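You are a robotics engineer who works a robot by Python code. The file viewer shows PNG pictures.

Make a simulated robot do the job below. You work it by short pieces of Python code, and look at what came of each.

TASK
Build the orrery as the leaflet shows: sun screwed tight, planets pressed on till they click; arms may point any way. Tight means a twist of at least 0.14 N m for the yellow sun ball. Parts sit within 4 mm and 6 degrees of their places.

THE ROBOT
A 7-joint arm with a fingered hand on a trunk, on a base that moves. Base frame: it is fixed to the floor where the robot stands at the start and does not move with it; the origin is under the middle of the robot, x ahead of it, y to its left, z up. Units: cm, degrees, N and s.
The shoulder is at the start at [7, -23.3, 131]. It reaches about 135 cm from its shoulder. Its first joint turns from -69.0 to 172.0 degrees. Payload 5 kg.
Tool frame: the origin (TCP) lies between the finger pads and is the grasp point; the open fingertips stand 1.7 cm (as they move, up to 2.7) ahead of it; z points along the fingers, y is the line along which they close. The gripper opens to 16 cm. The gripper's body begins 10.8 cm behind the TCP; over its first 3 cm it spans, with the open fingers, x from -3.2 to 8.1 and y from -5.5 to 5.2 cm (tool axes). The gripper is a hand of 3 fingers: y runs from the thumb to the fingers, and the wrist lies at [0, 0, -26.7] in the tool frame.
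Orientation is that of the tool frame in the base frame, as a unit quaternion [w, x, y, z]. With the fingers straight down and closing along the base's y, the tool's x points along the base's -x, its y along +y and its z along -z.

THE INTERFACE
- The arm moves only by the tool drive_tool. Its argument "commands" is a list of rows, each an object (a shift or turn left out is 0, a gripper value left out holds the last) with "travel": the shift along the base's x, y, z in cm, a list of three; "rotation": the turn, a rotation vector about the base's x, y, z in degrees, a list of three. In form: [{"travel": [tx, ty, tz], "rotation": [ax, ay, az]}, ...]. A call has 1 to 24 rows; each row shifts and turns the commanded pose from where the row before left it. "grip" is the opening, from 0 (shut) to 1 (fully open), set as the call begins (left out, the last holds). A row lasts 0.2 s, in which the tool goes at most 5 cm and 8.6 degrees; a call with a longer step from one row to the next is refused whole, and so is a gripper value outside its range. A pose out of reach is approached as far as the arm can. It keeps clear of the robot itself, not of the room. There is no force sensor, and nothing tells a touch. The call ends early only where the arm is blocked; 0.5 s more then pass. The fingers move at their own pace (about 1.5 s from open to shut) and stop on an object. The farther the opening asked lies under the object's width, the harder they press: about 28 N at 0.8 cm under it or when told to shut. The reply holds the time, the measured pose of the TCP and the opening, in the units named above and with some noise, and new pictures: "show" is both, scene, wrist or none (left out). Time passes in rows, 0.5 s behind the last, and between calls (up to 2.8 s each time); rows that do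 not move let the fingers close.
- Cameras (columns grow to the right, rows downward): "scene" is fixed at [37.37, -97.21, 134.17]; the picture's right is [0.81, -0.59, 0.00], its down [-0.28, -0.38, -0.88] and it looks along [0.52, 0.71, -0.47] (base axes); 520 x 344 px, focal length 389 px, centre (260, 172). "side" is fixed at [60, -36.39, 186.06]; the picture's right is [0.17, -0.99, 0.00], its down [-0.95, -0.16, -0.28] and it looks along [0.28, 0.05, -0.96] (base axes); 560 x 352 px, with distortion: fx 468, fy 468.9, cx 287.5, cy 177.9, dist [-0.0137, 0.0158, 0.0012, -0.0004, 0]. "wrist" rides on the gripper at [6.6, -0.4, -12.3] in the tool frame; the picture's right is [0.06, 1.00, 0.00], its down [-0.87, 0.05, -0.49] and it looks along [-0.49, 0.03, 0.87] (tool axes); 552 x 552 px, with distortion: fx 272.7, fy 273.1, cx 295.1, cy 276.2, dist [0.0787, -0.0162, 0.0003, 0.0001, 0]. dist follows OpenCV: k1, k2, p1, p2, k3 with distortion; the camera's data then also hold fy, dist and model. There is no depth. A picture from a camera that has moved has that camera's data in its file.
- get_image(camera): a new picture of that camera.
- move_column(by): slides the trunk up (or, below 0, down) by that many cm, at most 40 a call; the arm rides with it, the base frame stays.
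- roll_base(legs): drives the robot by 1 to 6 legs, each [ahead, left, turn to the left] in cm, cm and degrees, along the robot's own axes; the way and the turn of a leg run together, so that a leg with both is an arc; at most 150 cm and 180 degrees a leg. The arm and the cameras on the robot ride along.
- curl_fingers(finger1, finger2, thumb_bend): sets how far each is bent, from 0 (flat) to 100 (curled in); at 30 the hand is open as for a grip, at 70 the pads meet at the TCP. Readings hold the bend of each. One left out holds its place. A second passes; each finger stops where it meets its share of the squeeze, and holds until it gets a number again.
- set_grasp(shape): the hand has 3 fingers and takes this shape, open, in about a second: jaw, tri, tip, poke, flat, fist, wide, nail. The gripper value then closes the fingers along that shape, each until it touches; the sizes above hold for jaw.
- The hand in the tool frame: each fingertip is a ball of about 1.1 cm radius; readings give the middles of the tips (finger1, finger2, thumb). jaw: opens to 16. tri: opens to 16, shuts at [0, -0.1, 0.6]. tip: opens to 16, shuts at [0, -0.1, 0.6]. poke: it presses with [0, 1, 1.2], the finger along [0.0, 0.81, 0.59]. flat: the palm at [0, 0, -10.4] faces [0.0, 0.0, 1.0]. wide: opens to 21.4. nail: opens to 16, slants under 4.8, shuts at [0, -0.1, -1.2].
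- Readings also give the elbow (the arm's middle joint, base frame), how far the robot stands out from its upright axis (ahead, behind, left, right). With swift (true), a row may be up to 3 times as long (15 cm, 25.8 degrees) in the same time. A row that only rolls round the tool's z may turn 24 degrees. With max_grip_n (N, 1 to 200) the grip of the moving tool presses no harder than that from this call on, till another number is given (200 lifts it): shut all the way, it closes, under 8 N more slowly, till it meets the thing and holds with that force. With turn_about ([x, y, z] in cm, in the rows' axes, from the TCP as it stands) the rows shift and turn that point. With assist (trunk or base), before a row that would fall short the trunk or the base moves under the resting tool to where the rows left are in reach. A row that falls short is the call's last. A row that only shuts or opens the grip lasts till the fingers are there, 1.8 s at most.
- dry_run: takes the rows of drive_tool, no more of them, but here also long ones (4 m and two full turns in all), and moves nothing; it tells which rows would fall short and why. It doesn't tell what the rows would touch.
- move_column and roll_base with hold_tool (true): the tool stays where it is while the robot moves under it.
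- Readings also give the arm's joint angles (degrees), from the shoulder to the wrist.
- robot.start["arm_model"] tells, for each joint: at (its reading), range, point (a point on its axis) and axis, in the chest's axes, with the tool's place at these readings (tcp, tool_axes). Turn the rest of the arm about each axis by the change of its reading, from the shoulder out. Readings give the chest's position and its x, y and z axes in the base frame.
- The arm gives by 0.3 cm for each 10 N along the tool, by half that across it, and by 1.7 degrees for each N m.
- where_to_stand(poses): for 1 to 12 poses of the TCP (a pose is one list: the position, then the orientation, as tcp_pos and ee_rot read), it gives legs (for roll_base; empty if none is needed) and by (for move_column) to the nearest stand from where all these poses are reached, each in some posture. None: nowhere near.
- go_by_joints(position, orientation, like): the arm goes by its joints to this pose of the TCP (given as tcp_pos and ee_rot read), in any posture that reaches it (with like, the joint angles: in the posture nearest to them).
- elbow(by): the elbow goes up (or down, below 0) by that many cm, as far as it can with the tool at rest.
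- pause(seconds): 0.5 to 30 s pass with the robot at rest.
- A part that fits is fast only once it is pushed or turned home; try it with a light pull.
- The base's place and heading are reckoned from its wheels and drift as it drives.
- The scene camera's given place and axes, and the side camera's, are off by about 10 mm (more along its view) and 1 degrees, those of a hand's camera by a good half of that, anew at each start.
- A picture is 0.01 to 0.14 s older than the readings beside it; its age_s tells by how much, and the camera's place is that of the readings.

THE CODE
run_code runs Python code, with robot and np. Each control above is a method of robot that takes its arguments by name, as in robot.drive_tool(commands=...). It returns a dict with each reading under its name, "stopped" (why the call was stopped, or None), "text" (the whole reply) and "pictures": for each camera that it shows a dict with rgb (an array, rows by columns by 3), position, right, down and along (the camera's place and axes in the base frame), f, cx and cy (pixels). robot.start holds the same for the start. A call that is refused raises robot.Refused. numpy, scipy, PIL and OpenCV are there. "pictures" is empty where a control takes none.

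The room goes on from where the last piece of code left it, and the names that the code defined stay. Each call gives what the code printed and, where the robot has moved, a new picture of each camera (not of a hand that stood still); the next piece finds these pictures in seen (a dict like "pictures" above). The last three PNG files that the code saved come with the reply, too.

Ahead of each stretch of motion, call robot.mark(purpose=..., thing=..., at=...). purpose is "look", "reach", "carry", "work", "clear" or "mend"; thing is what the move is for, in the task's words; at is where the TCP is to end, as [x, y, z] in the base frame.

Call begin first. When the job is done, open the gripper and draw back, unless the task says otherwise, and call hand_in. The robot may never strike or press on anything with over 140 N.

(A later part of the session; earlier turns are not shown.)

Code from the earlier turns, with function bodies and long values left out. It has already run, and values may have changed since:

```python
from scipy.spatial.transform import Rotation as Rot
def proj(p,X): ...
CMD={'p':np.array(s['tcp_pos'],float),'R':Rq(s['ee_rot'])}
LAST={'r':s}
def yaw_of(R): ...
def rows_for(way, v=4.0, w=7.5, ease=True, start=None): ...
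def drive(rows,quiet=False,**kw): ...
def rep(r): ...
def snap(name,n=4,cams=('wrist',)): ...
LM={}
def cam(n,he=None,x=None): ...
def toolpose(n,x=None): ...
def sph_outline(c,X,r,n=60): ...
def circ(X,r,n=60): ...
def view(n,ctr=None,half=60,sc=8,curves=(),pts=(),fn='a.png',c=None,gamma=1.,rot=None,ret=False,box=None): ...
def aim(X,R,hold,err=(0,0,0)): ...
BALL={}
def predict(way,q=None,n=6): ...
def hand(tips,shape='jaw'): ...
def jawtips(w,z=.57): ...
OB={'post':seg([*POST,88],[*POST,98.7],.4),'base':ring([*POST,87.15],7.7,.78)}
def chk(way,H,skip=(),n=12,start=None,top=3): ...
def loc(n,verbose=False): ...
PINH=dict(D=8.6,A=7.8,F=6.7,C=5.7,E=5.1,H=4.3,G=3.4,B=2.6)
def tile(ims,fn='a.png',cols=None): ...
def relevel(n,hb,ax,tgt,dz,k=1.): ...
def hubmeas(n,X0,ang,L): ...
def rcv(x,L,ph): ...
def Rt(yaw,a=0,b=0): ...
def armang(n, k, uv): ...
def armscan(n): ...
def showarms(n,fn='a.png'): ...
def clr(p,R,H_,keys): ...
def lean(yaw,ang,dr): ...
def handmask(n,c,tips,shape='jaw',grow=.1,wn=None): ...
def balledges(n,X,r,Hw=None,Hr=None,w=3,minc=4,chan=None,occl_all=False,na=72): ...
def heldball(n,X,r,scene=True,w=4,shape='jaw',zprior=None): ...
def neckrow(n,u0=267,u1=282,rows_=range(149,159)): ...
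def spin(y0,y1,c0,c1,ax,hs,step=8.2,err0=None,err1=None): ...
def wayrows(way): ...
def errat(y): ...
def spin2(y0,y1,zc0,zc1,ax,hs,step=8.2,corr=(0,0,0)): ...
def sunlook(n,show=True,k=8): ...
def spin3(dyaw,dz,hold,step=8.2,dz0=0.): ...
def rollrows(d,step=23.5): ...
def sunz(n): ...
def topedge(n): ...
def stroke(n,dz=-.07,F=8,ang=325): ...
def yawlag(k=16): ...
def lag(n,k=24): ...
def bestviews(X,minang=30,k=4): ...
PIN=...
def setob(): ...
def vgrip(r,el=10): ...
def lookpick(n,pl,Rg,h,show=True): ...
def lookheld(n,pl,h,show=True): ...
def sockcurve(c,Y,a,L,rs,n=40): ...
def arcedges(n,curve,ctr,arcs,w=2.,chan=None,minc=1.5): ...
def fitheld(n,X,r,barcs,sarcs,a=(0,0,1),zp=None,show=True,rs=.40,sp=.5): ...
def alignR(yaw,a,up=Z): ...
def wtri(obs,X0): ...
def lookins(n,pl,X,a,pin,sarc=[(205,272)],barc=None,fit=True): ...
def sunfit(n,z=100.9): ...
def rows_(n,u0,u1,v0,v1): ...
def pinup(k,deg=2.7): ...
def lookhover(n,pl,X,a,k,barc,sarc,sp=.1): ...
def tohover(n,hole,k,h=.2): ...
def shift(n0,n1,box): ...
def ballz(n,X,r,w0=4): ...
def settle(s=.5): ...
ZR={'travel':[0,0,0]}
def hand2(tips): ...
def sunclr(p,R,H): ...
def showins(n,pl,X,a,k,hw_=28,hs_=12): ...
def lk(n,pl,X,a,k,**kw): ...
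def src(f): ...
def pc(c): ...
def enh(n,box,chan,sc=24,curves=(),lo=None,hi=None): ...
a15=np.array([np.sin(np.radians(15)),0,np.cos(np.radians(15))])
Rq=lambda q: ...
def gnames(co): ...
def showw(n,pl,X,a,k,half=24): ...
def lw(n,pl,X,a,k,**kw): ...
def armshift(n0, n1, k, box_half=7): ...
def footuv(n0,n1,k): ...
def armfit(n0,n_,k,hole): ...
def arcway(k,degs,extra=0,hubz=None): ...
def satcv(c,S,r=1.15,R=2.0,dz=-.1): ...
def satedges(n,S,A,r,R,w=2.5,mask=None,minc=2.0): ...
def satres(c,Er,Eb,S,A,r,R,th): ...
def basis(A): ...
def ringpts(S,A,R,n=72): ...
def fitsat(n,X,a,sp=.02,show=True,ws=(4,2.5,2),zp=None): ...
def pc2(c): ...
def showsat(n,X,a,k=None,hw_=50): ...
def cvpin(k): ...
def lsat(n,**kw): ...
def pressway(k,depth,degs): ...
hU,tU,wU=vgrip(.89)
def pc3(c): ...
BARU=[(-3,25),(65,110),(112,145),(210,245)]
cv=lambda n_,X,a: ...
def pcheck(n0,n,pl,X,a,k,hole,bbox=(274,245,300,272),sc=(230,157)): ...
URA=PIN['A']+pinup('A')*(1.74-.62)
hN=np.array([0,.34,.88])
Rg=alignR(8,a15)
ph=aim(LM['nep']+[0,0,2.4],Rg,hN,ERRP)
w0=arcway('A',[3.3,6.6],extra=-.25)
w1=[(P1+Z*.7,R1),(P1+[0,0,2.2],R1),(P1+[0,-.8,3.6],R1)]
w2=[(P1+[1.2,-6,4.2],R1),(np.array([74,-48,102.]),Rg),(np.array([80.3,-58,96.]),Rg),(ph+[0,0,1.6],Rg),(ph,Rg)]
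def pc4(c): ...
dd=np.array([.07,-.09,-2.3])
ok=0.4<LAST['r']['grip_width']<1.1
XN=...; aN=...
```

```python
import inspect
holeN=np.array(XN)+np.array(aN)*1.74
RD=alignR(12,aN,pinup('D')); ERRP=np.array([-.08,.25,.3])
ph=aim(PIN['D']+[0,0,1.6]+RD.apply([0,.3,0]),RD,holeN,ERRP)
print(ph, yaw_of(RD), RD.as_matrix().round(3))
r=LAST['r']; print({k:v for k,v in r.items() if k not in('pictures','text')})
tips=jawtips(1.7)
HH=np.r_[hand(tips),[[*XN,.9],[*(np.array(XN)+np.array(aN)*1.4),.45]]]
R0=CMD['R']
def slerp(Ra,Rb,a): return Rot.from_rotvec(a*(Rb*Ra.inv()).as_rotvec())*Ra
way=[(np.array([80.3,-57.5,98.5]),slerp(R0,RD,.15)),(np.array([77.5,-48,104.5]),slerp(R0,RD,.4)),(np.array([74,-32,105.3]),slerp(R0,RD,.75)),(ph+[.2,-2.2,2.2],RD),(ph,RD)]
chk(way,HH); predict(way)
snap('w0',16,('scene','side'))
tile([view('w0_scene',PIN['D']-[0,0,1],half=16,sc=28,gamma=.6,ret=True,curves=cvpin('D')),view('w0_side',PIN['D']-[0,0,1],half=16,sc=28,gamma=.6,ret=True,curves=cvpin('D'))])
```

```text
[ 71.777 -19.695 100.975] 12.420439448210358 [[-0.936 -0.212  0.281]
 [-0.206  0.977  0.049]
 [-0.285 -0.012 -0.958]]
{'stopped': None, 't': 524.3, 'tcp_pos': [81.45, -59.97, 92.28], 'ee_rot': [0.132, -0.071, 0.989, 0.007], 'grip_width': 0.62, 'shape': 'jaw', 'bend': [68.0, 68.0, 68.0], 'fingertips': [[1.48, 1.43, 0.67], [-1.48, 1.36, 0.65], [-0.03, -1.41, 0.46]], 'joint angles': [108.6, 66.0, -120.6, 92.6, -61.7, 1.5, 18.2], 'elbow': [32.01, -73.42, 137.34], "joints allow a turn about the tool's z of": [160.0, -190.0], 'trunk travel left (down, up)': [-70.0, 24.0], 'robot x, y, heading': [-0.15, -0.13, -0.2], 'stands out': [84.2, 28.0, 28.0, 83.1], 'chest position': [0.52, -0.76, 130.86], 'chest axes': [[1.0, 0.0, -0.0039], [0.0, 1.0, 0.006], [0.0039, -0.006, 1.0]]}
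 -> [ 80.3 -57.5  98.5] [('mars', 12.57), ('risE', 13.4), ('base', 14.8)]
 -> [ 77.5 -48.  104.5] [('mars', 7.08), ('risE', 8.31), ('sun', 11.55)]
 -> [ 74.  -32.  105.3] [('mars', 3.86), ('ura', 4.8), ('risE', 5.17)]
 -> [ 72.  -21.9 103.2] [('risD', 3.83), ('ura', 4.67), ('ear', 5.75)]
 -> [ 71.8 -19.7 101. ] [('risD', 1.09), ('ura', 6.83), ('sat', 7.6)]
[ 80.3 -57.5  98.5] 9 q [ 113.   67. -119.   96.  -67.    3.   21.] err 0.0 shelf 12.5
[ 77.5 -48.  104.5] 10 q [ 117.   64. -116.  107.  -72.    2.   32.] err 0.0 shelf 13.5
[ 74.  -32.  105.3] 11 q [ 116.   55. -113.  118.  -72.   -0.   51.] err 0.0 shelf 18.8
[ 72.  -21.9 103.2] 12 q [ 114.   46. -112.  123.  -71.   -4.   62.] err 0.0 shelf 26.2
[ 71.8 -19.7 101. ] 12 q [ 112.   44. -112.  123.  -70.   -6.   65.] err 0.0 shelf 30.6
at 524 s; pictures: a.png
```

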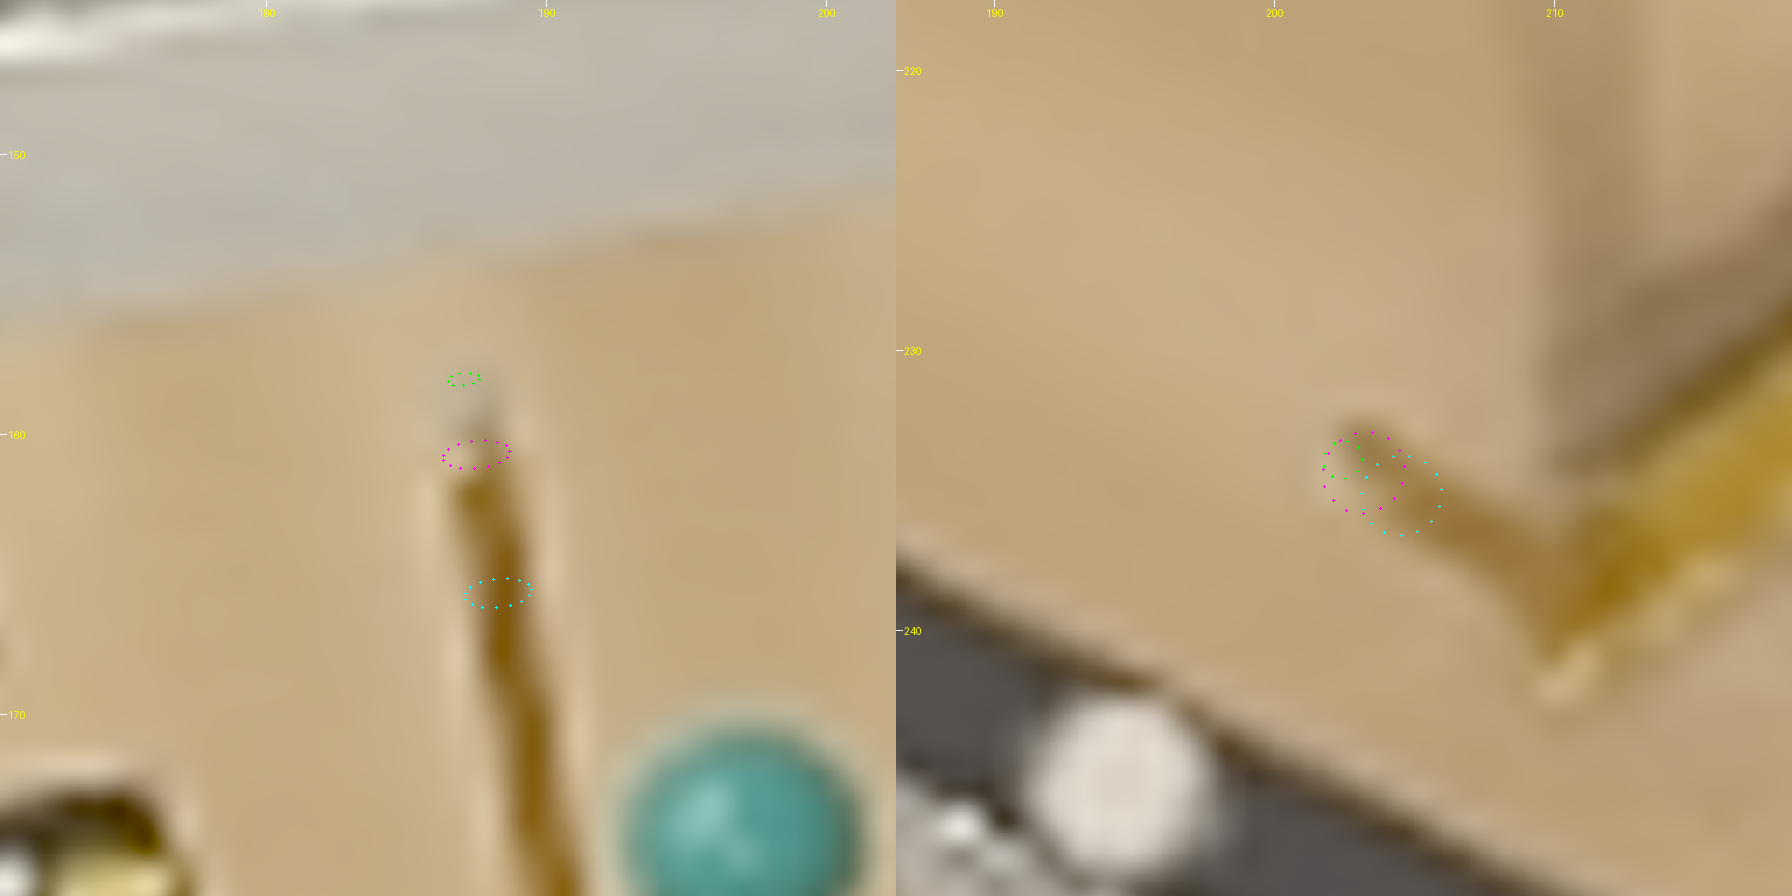

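```python
robot.mark(purpose='carry',thing='Neptune (blue planet) onto the longest arm',at=[float(x) for x in ph-[0,0,2.2]])
drive(rows_for(way,v=4.2)+[ZR,ZR])
d=lw('w1','nep',XN,aN,'D',half=34)
```

```text
t 527.6 cmd [ 71.78 -19.69 100.98] tcp [71.67, -19.41, 101.16] err [-0.11  0.28  0.18] rot err [-0.3  -0.02  0.05] yaw 12.6 grip 0.6 jaw
   q [111.8, 44.0, -111.7, 122.8, -70.2, -5.9, 64.7] tips [[1.48, 1.43, 0.67], [-1.48, 1.36, 0.65], [-0.03, -1.41, 0.46]] bend [68.0, 68.0, 68.0] chest [0.56, -0.56, 130.89]
w1 feats 33 0 tool [ 71.66 -19.47 101.22] -cmd [-0.12  0.23  0.24] rot-cmd [-0.09 -0.07  0.17]
model pin wrist [285.87 221.16] hole wrist [289.59 237.42] pin scene [187.1  158.04] hole scene [185.54 151.8 ] pin-hole [ 0.101 -0.27  -1.54 ]
at 528 s; pictures: scene, wrist, side, a.png
```

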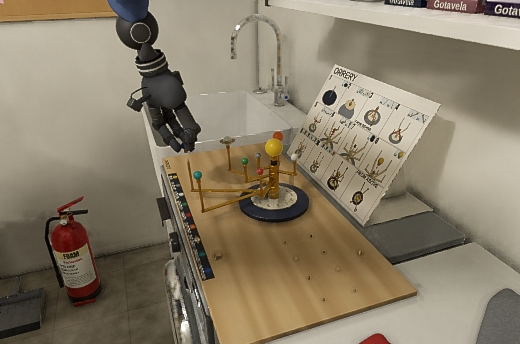

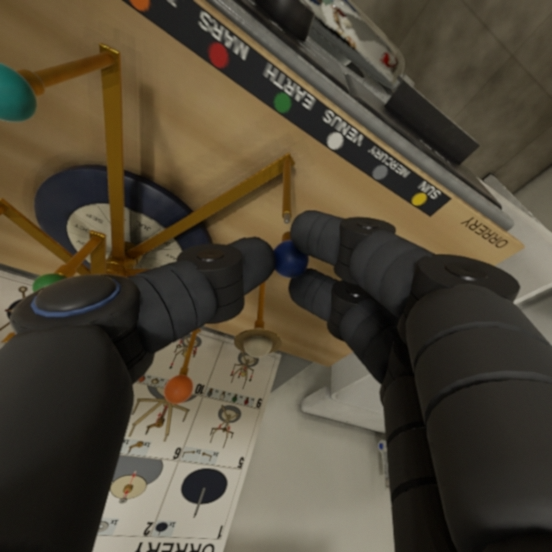

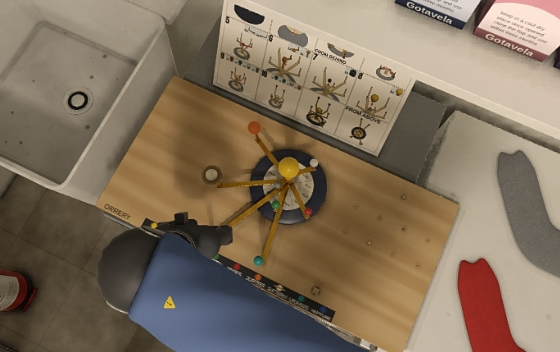

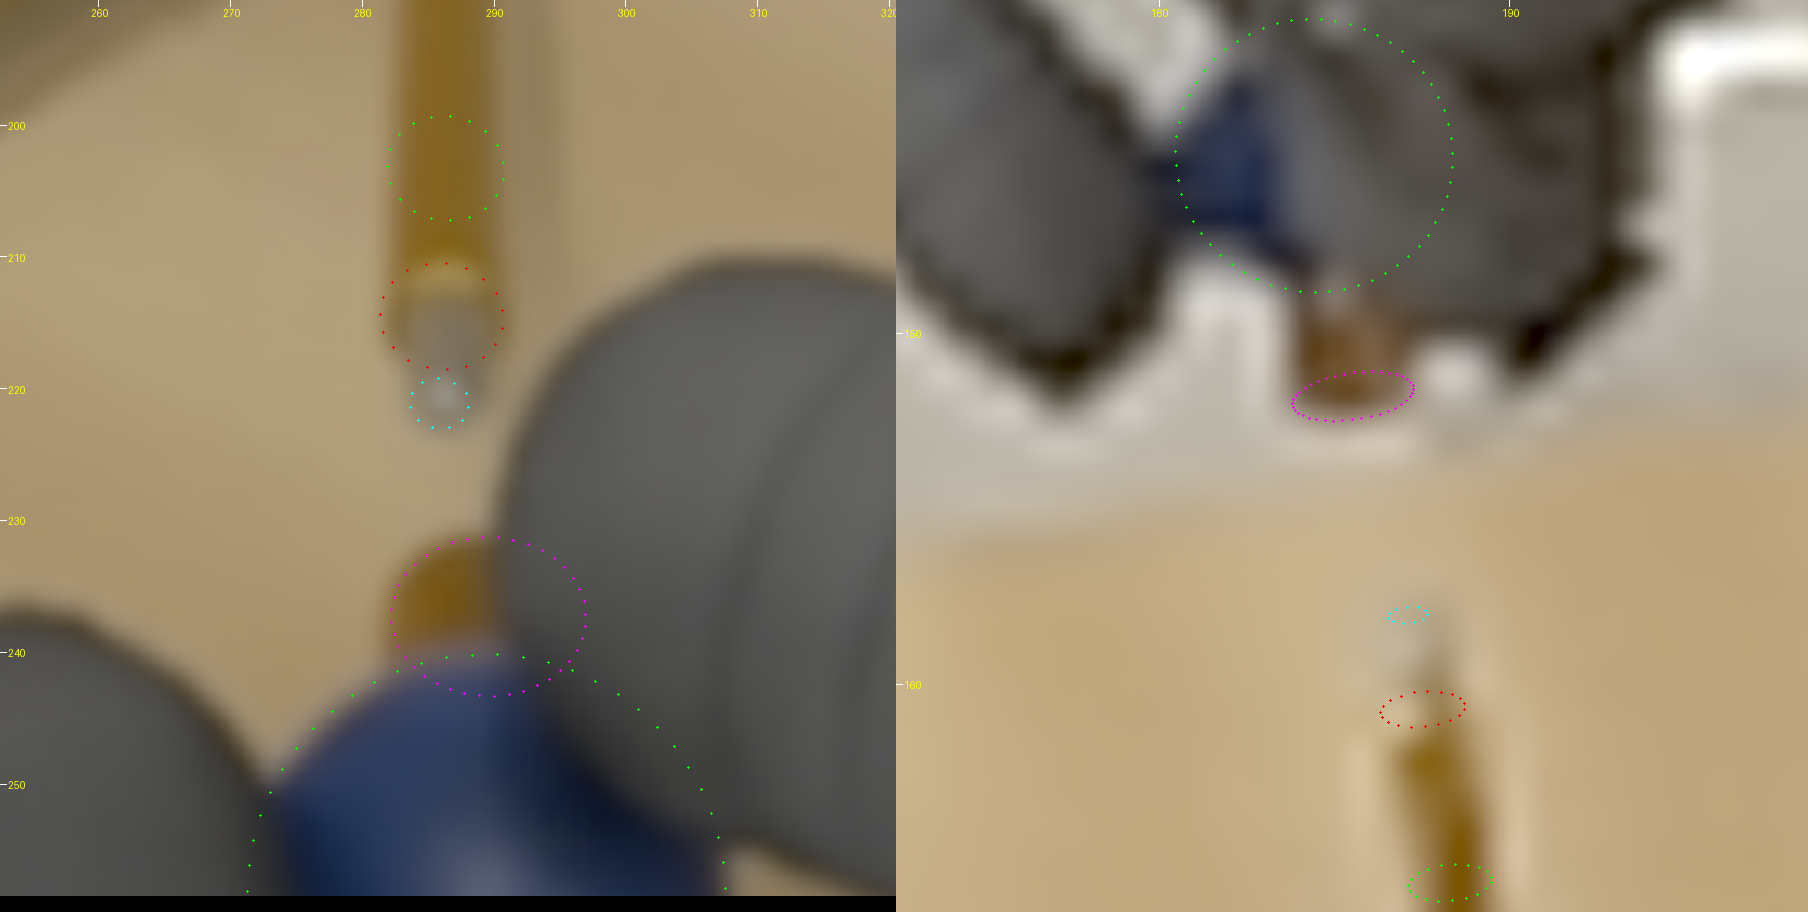

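```python
X2,a2=fitheld('w1',XN,.9,BARU,[(165,245)],a=aN,show=False)
print(proj(cam('w1'),PIN['D']-pinup('D')*.7),proj(cam('w1_scene'),PIN['D']-pinup('D')*.7))
Sn,res=wtri([('w1',(286.25,214.3),.4),('w1_scene',(187.6,161.0),.3)],PIN['D']-pinup('D')*.7); print(Sn+pinup('D')*.7,res)
tile([view('w1',(286,217),half=14,sc=32,gamma=.8,ret=True),view('w1_scene',(187,160),half=9,sc=50,gamma=1.3,ret=True)])
```

```text
w1 ball [-0.039  0.408  0.86 ] r 0.903 axis [ 0.258 -0.052  0.965] hole [0.41  0.316 2.538] n 48 22 err 0.003 0.005
[[286.04  214.582]] [[187.524 160.726]]
[ 72.04  -19.347  97.044] [('w1', [0.01, -0.02]), ('w1_scene', [0.03, -0.03])]
at 528 s; pictures: a.png
```

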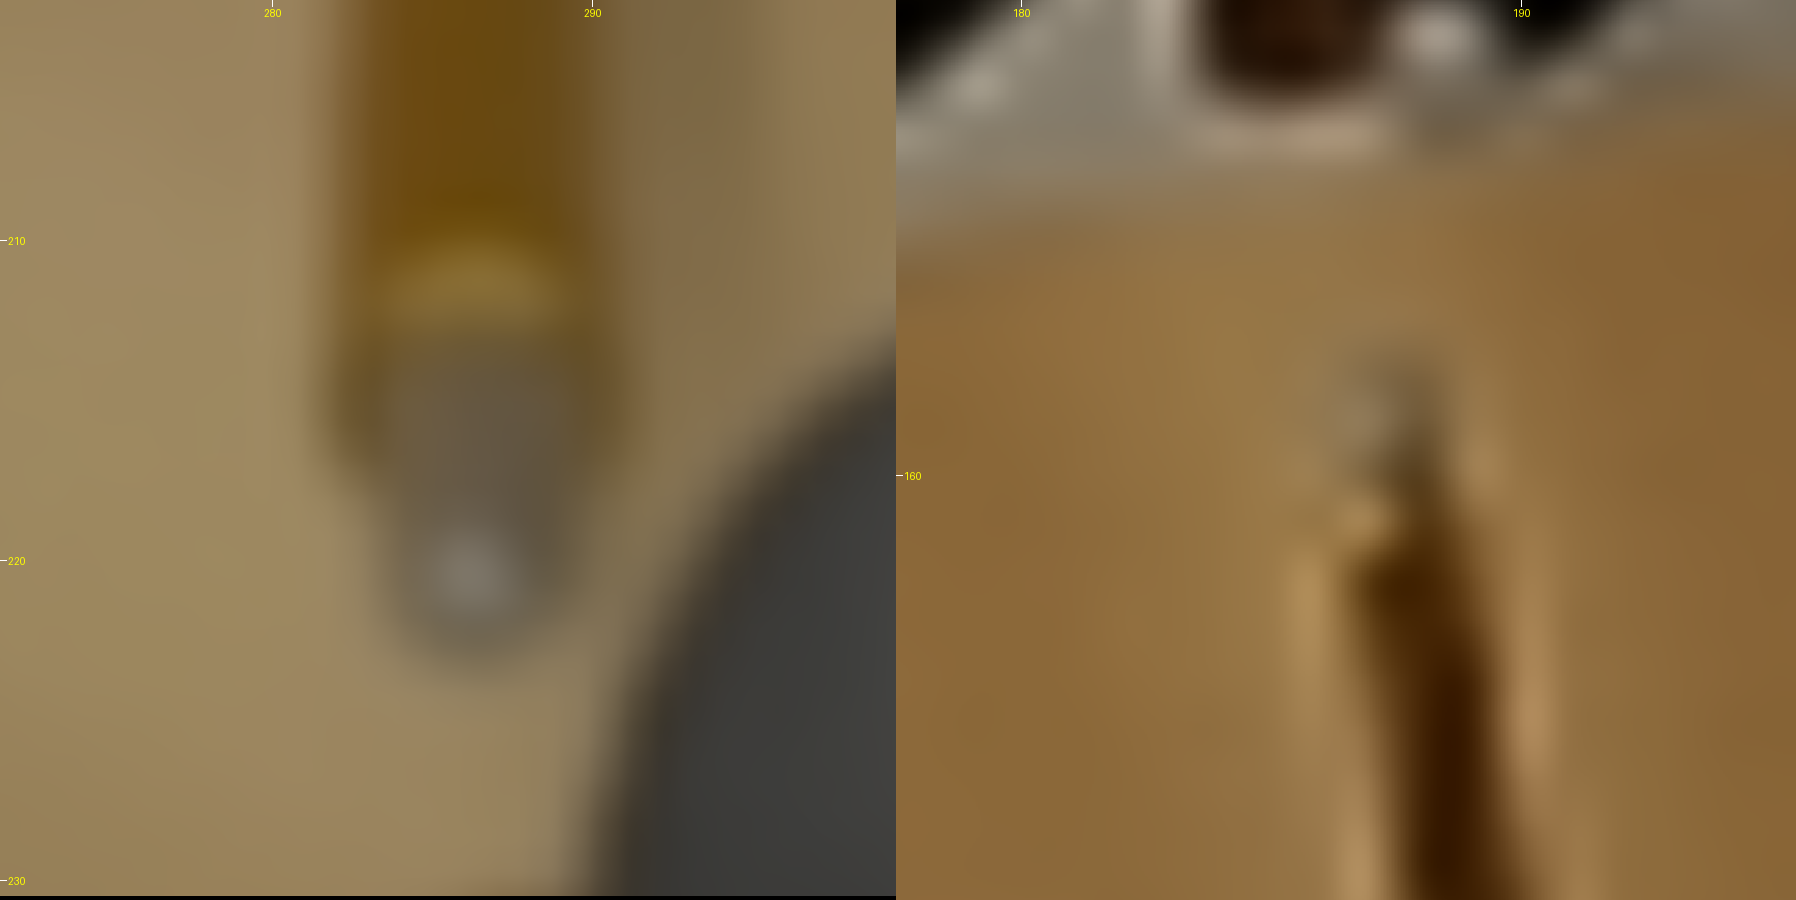

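```python
Sn,res=wtri([('w1',(286.3,214.7),.4),('w1_scene',(187.55,160.9),.3)],PIN['D']-pinup('D')*.7); print(Sn+pinup('D')*.7,res)
PIN['D']=Sn+pinup('D')*.7
XN,aN=X2,a2; holeN=XN+aN*1.74
tohover('w1',holeN,'D',h=.35); drive([ZR],quiet=True)
d=lw('w2','nep',XN,aN,'D',half=22); print(d+pinup('D')*(-d[2]/pinup('D')[2]))
```

```text
[ 72.043 -19.341  97.076] [('w1', [0.01, -0.04]), ('w1_scene', [0.07, -0.06])]
hole [ 71.922 -19.118  98.665] move [ 0.109 -0.211 -1.24 ]
t 528.7 cmd [ 71.89 -19.91  99.74] tcp [71.69, -19.68, 99.96] err [-0.2   0.23  0.22] rot err [-0.2  -0.01  0.18] yaw 12.7 grip 0.6 jaw
   q [110.8, 44.1, -112.0, 122.5, -69.7, -6.9, 64.2] tips [[1.48, 1.43, 0.67], [-1.48, 1.36, 0.65], [-0.03, -1.41, 0.46]] bend [68.0, 68.0, 68.0] chest [0.56, -0.57, 130.89]
w2 feats 32 0 tool [ 71.79 -19.69 100.04] -cmd [-0.1   0.22  0.3 ] rot-cmd [-0.04 -0.06  0.18]
model pin wrist [289.41 232.78] hole wrist [289.1  237.51] pin scene [187.19 158.15] hole scene [187.05 156.57] pin-hole [-0.009 -0.004 -0.406]
[-0.023  0.01   0.   ]
at 529 s; pictures: scene, wrist, side, a.png
```

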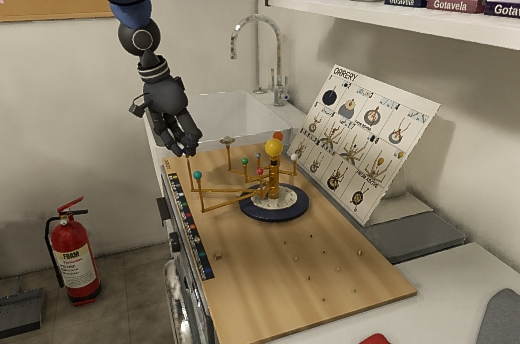

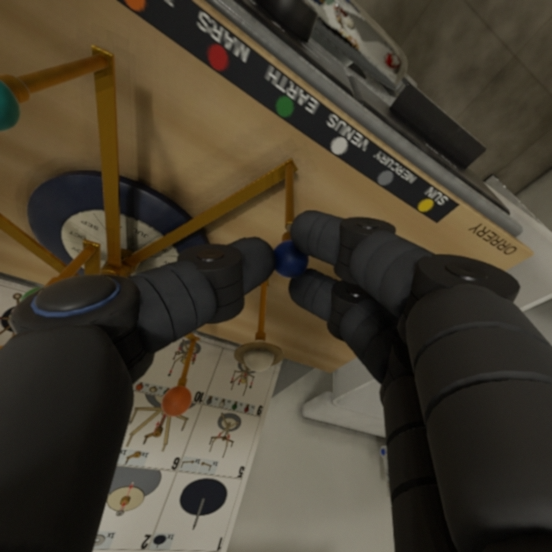

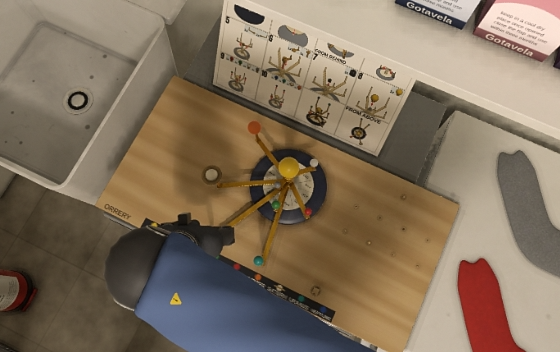

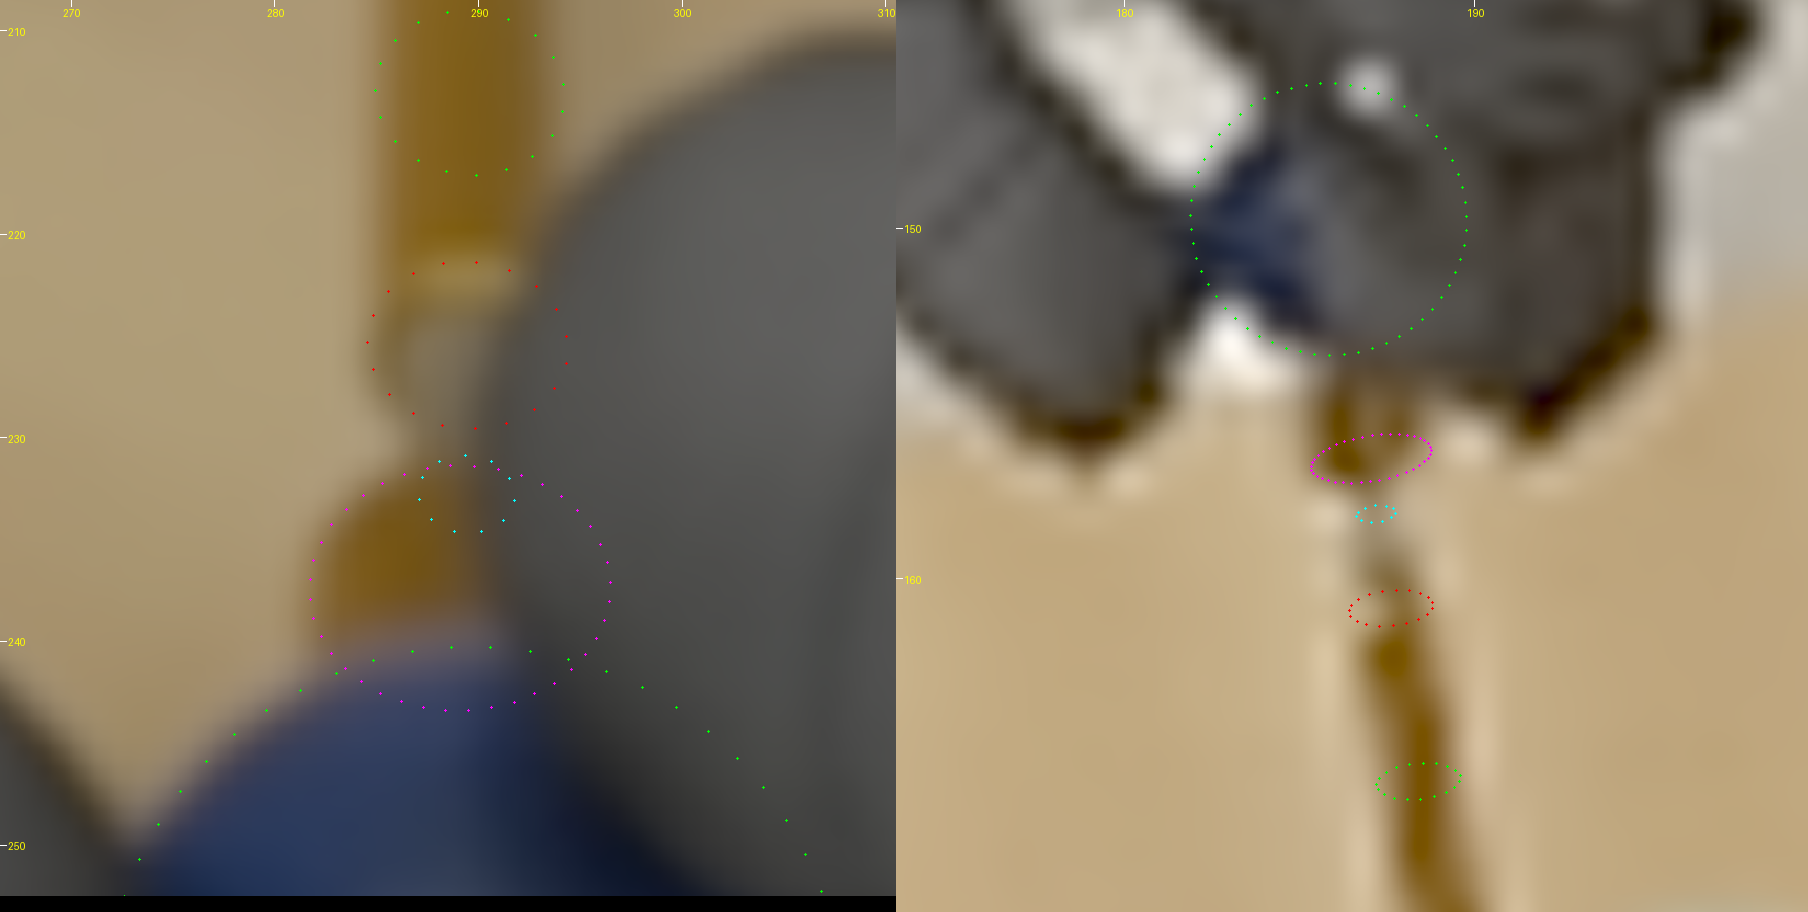

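```python
robot.mark(purpose='work',thing='press Neptune onto its pin till it clicks',at=[float(x) for x in CMD['p']-pinup('D')*1.1-[0,0,1.3]])
dd=np.array([-.015,.008,0])-pinup('D')*.58
drive(wayrows([(CMD['p']+dd*.35,CMD['R']),(CMD['p']+dd*.7,CMD['R']),(CMD['p']+dd,CMD['R'])])+[ZR,ZR])
pcheck('w2','w3','nep',XN,aN,'D',holeN)
```

```text
t 530.2 cmd [ 71.89 -19.92  99.16] tcp [71.77, -19.65, 99.37] err [-0.12  0.27  0.21] rot err [0.02 0.01 0.21] yaw 12.6 grip 0.6 jaw
   q [110.3, 44.2, -112.1, 122.5, -69.5, -7.5, 64.0] tips [[1.47, 1.28, 0.73], [-1.47, 1.42, 0.55], [-0.03, -1.41, 0.46]] bend [69.0, 68.0, 68.0] chest [0.55, -0.57, 130.89]
w3 feats 34 0 tool [ 71.78 -19.74  99.45] -cmd [-0.11  0.18  0.29] rot-cmd [-0.06 -0.05  0.16]
model pin wrist [289.83 239.87] hole wrist [289.1 237.5] pin scene [187.19 158.17] hole scene [187.35 158.94] pin-hole [0.003 0.05  0.182]
w3 foot [290.51 171.  ] swing,dip,depth,roll [-0.01 -0.05  0.2  -0.34] [-0.3  0.3 -0.  -0.4  0.2 -0.2]
ball [-0.42  0.01] base [0.01 0.01] sun [0.01 0.01]
at 530 s; pictures: scene, wrist, side, a.png
```

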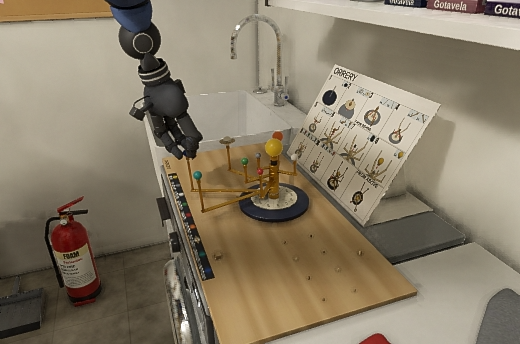

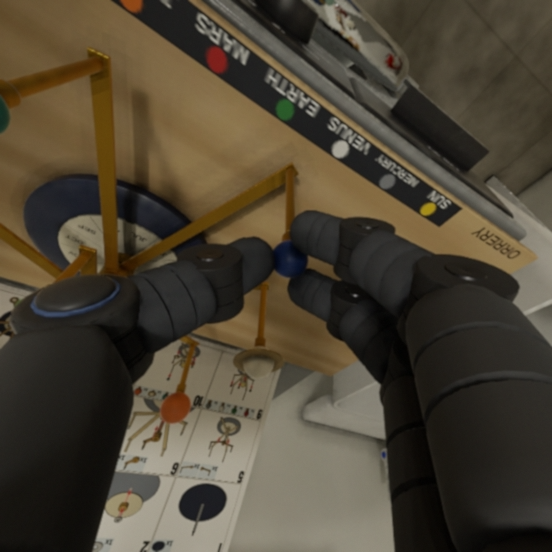

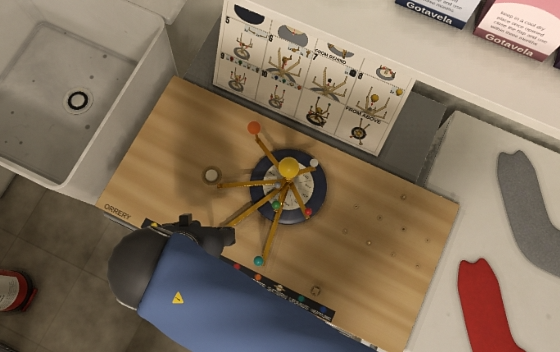

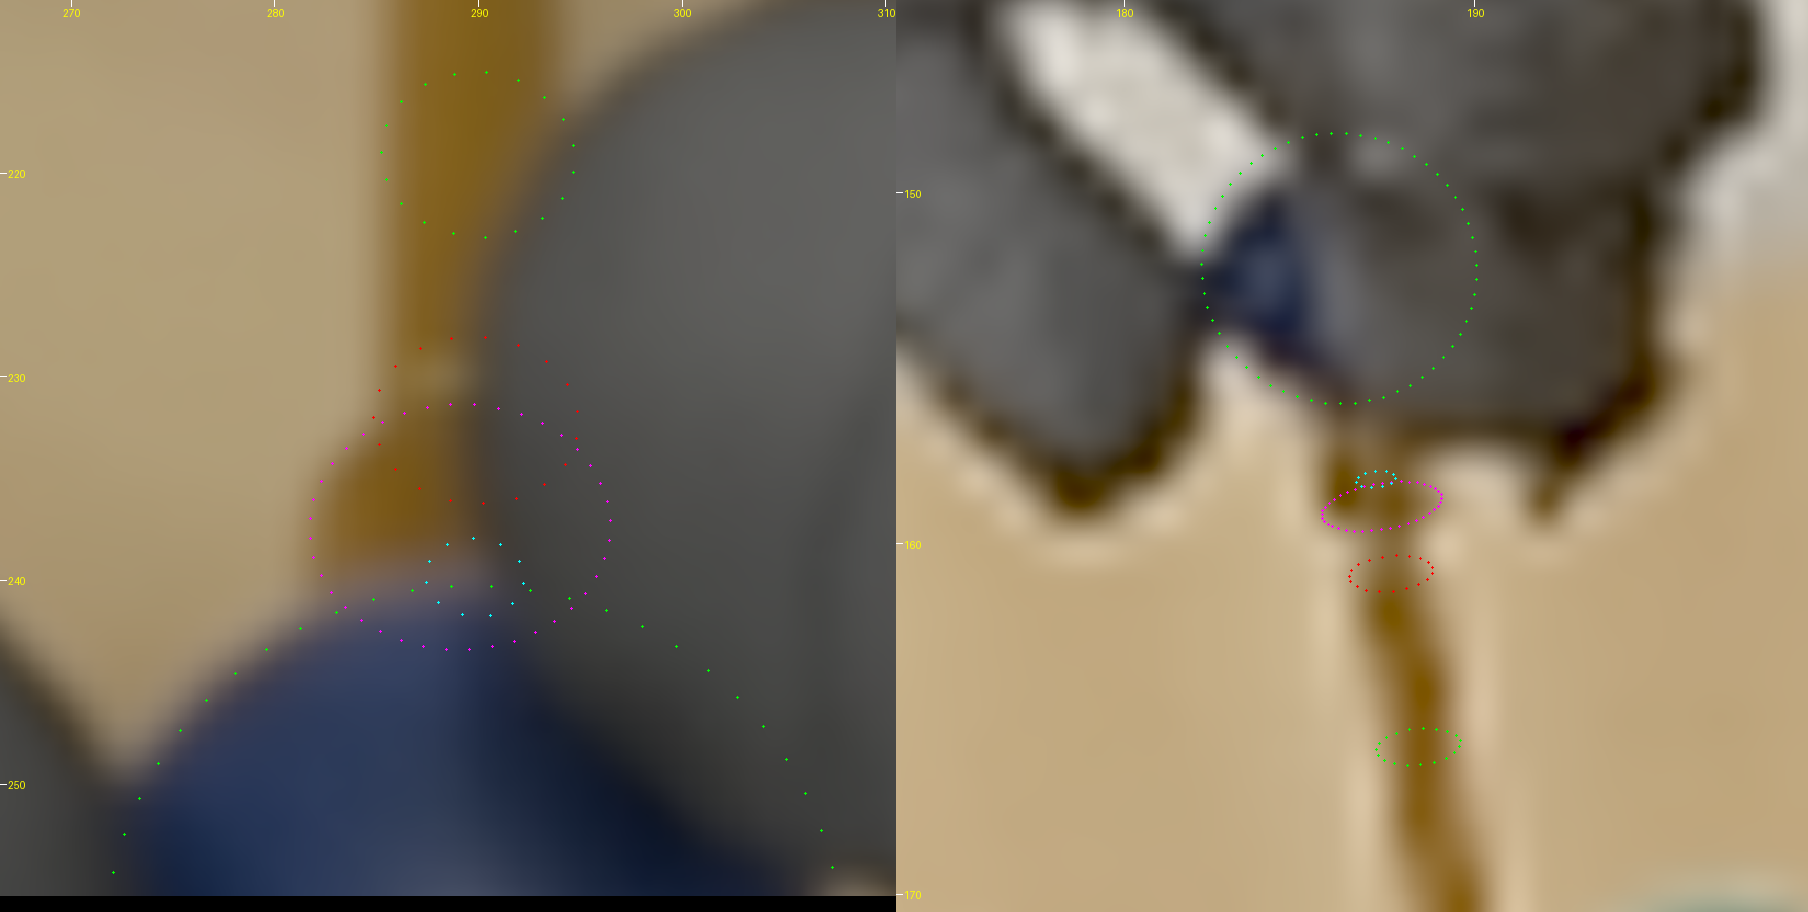

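```python
print(OB['base'][:3], OB['base'][:,2].max(), PINH['D'])
drive(wayrows(pressway('D',.36,[1.0,2.0,2.8]))+[ZR,ZR])
pcheck('w2','w4','nep',XN,aN,'D',holeN)
```

```text
[[ 94.33  -33.66   87.15    0.78 ]
 [ 94.318 -33.228  87.15    0.78 ]
 [ 94.282 -32.798  87.15    0.78 ]] 87.15 8.6
t 531.9 cmd [ 71.61 -19.64  97.8 ] tcp [71.4, -19.24, 98.06] err [-0.21  0.4   0.26] rot err [-0.25  0.03  0.11] yaw 13.3 grip 0.6 jaw
   q [109.4, 42.6, -113.4, 123.7, -69.7, -11.9, 66.0] tips [[1.5, 1.37, 0.61], [-1.49, 1.28, 0.55], [-0.03, -1.41, 0.46]] bend [69.0, 69.0, 68.0] chest [0.52, -0.61, 131.19]
w4 feats 29 0 tool [ 71.49 -19.36  98.09] -cmd [-0.12  0.28  0.29] rot-cmd [-0.13 -0.15  0.2 ]
model pin wrist [281.   258.49] hole wrist [289.1  237.51] pin scene [187.19 158.17] hole scene [186.65 163.89] pin-hole [ 0.193 -0.235  1.534]
w4 foot [289.92 173.43] swing,dip,depth,roll [-0.24  2.82  0.52 -0.48] [ 0.5 -0.4  0.1  0.4 -0.3 -0.3]
ball [-1.52  0.19] base [0.01 0.03] sun [-0.03  0.01]
at 532 s; pictures: scene, wrist, side, a.png
```

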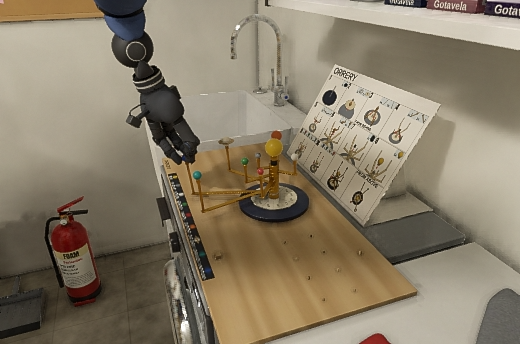

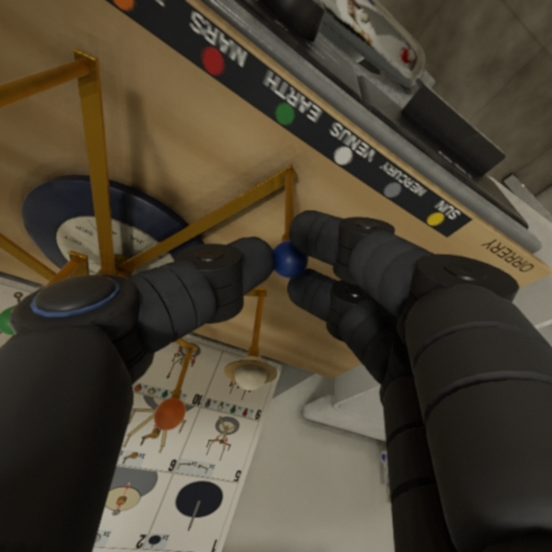

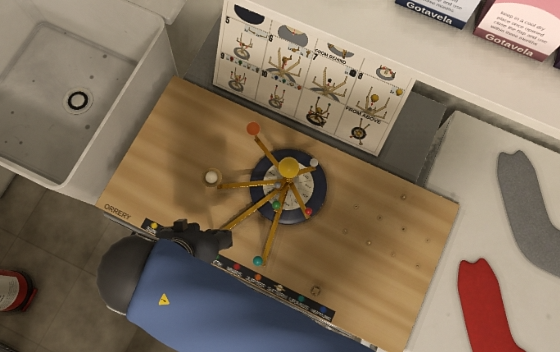

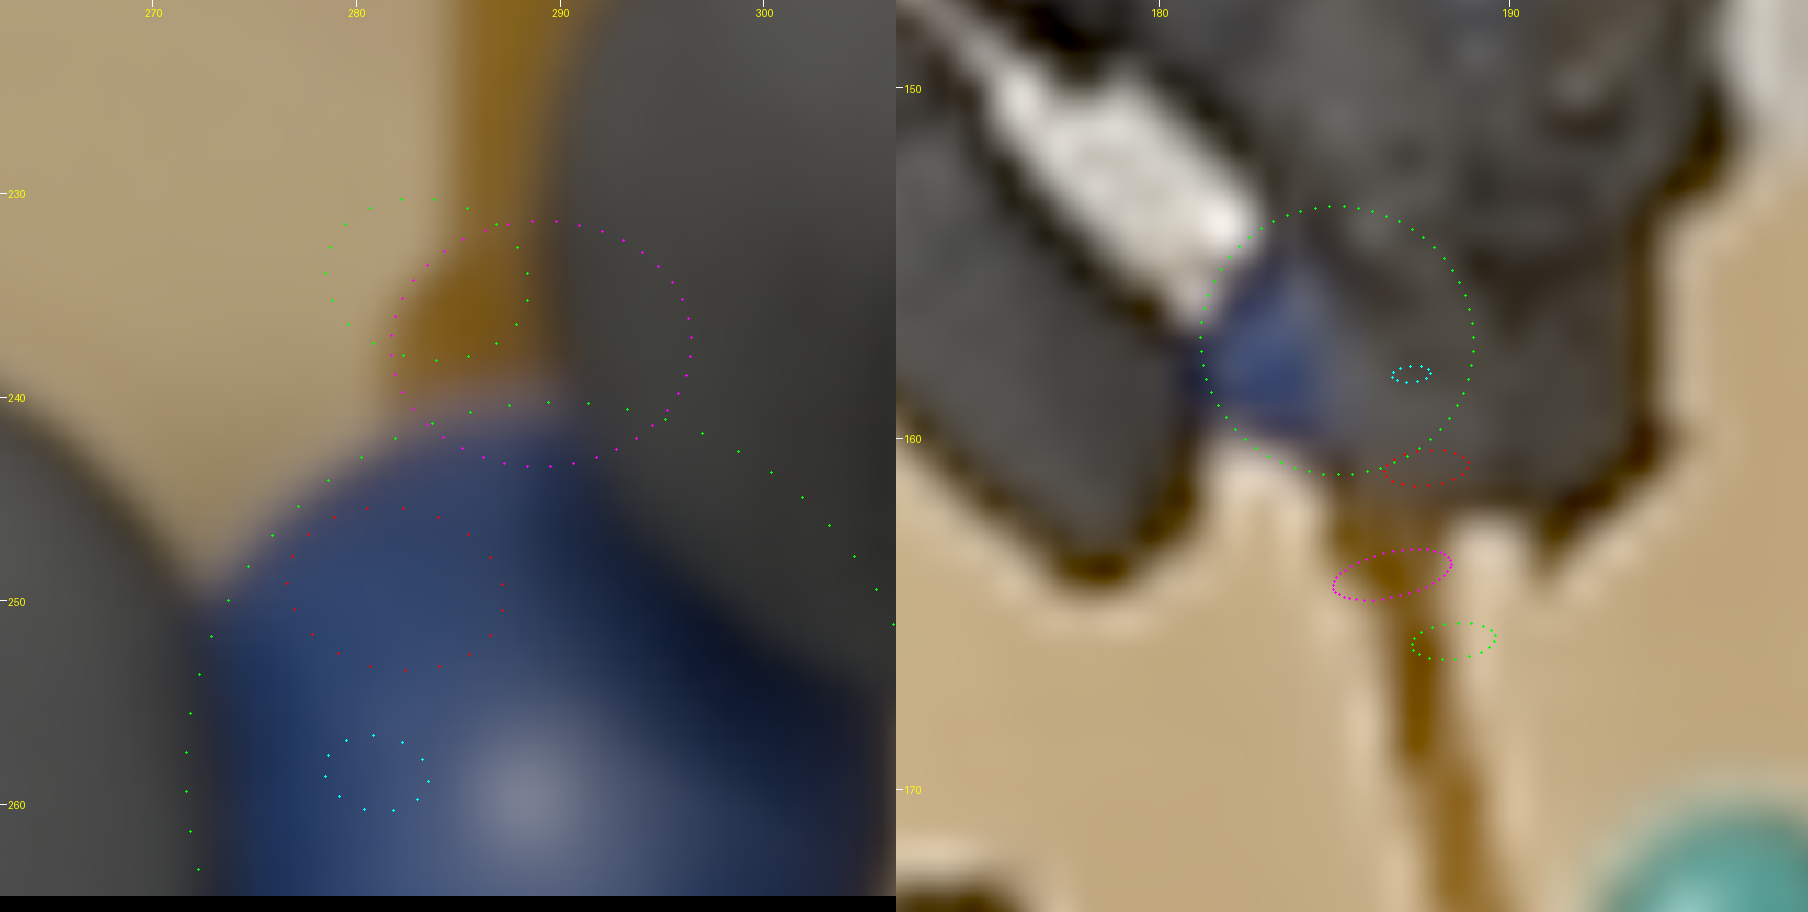

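```python
drive(wayrows(pressway('D',.15,[.4,.8]) if False else [(p_-pinup('D')*0,R_) for p_,R_ in pressway('D',.15,[.5,1.0])])+[ZR,ZR])
pcheck('w2','w5','nep',XN,aN,'D',holeN)
```

```text
t 532.8 cmd [ 71.52 -19.56  97.29] tcp [71.45, -19.14, 97.56] err [-0.07  0.42  0.27] rot err [ 0.04 -0.1   0.28] yaw 13.7 grip 0.55 jaw
   q [109.0, 42.2, -113.6, 124.1, -69.8, -13.4, 66.6] tips [[1.5, 1.37, 0.61], [-1.46, 1.39, 0.53], [-0.03, -1.41, 0.46]] bend [69.0, 68.0, 68.0] chest [0.5, -0.61, 131.19]
w5 feats 31 0 tool [ 71.42 -19.24  97.66] -cmd [-0.09  0.31  0.37] rot-cmd [ 0.12 -0.21  0.21]
model pin wrist [277.51 264.63] hole wrist [289.11 237.52] pin scene [187.2  158.15] hole scene [186.52 165.39] pin-hole [ 0.225 -0.338  1.965]
w5 foot [289.38 173.36] swing,dip,depth,roll [-0.36  3.91  0.56 -0.45] [ 0.4 -0.3  0.1  0.3 -0.2 -0.3]
ball [-0.2   0.05] base [0.01 0.04] sun [0.01 0.01]
at 533 s; pictures: scene, wrist, side, a.png
```

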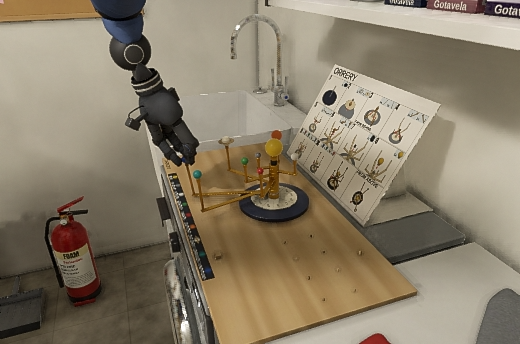

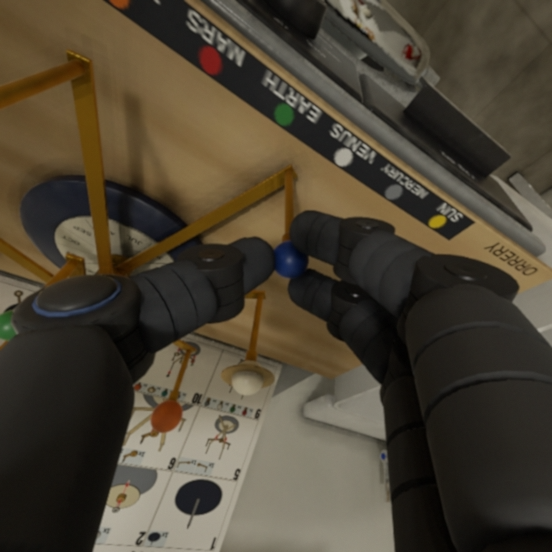

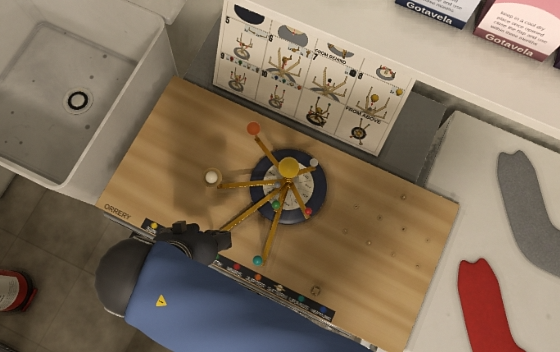

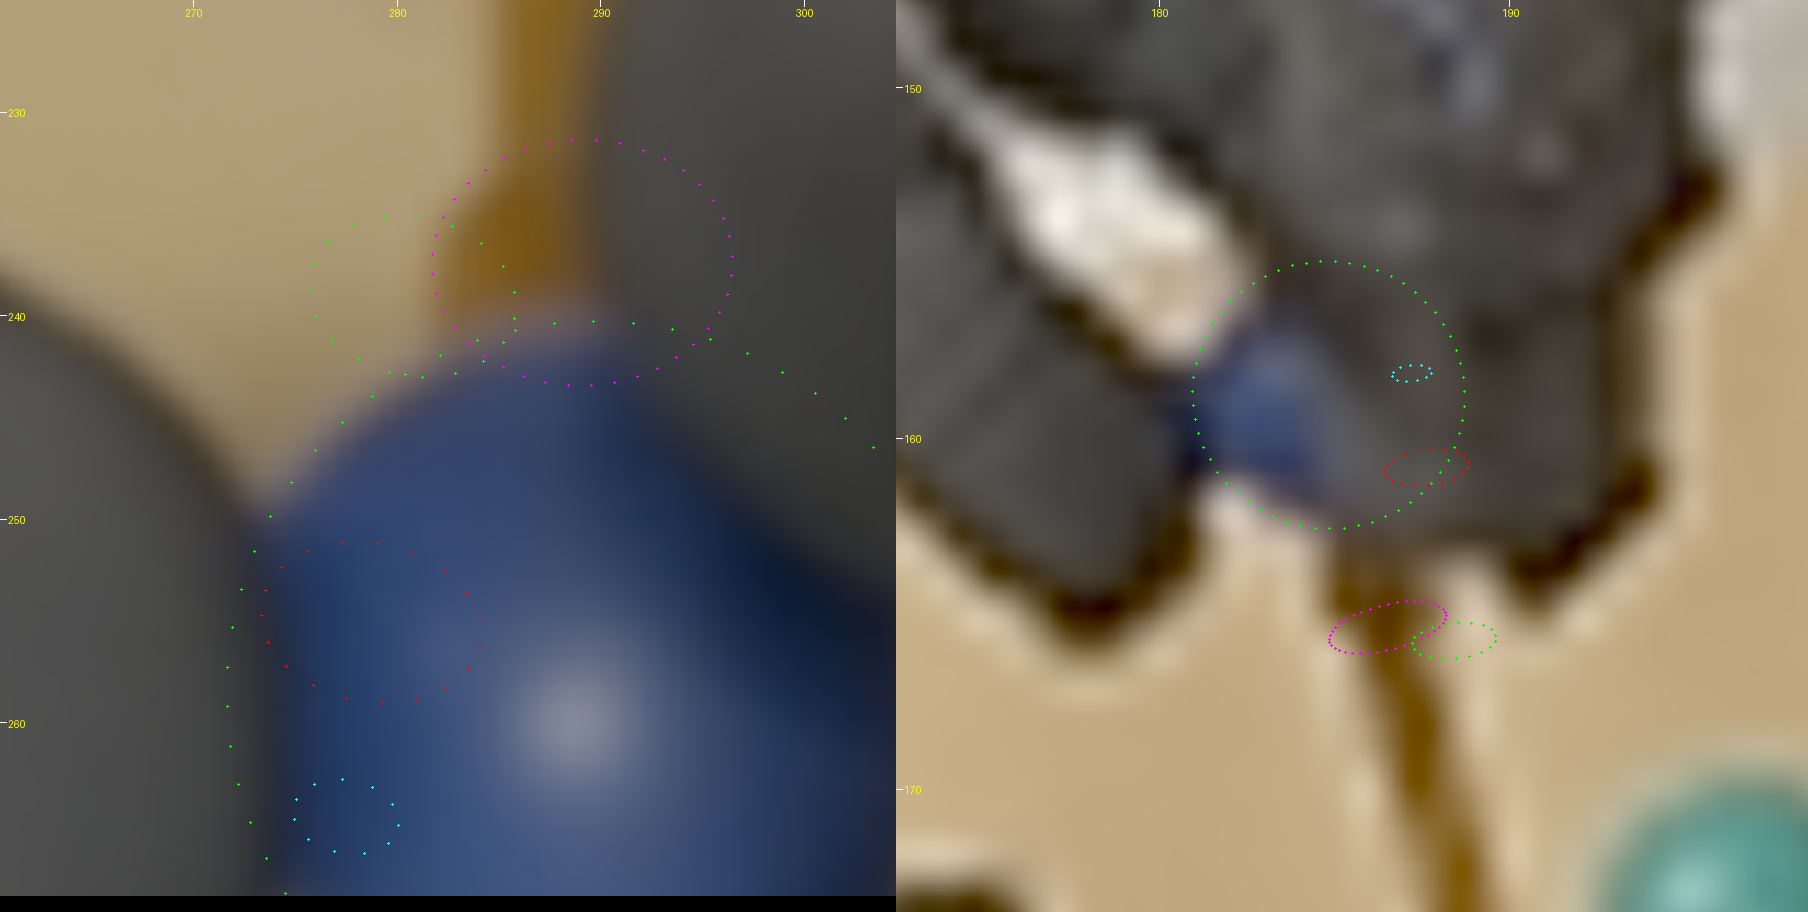

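```python
drive(wayrows(pressway('D',.15,[.45,.9]))+[ZR,ZR])
pcheck('w2','w6','nep',XN,aN,'D',holeN)
```

```text
t 533.7 cmd [ 71.44 -19.48  96.82] tcp [71.33, -19.04, 97.23] err [-0.11  0.44  0.41] rot err [-0.17 -0.02  0.04] yaw 13.8 grip 0.57 jaw
   q [108.8, 41.6, -113.9, 124.3, -70.2, -14.5, 67.3] tips [[1.47, 1.34, 0.69], [-1.46, 1.39, 0.53], [-0.03, -1.45, 0.58]] bend [69.0, 68.0, 69.0] chest [0.49, -0.58, 131.19]
w6 feats 29 0 tool [ 71.32 -19.2   97.28] -cmd [-0.13  0.28  0.46] rot-cmd [-0.07 -0.08  0.14]
model pin wrist [275.33 271.27] hole wrist [289.11 237.53] pin scene [187.2  158.16] hole scene [186.34 166.91] pin-hole [ 0.311 -0.342  2.344]
w6 foot [290.   173.91] swing,dip,depth,roll [-0.22  4.9   0.58 -0.56] [ 0.   0.1 -0.  -0.1  0.  -0.4]
ball [-0.02 -0.06] base [0.01 0.04] sun [0.02 0.06]
at 534 s; pictures: scene, wrist, side, a.png
```

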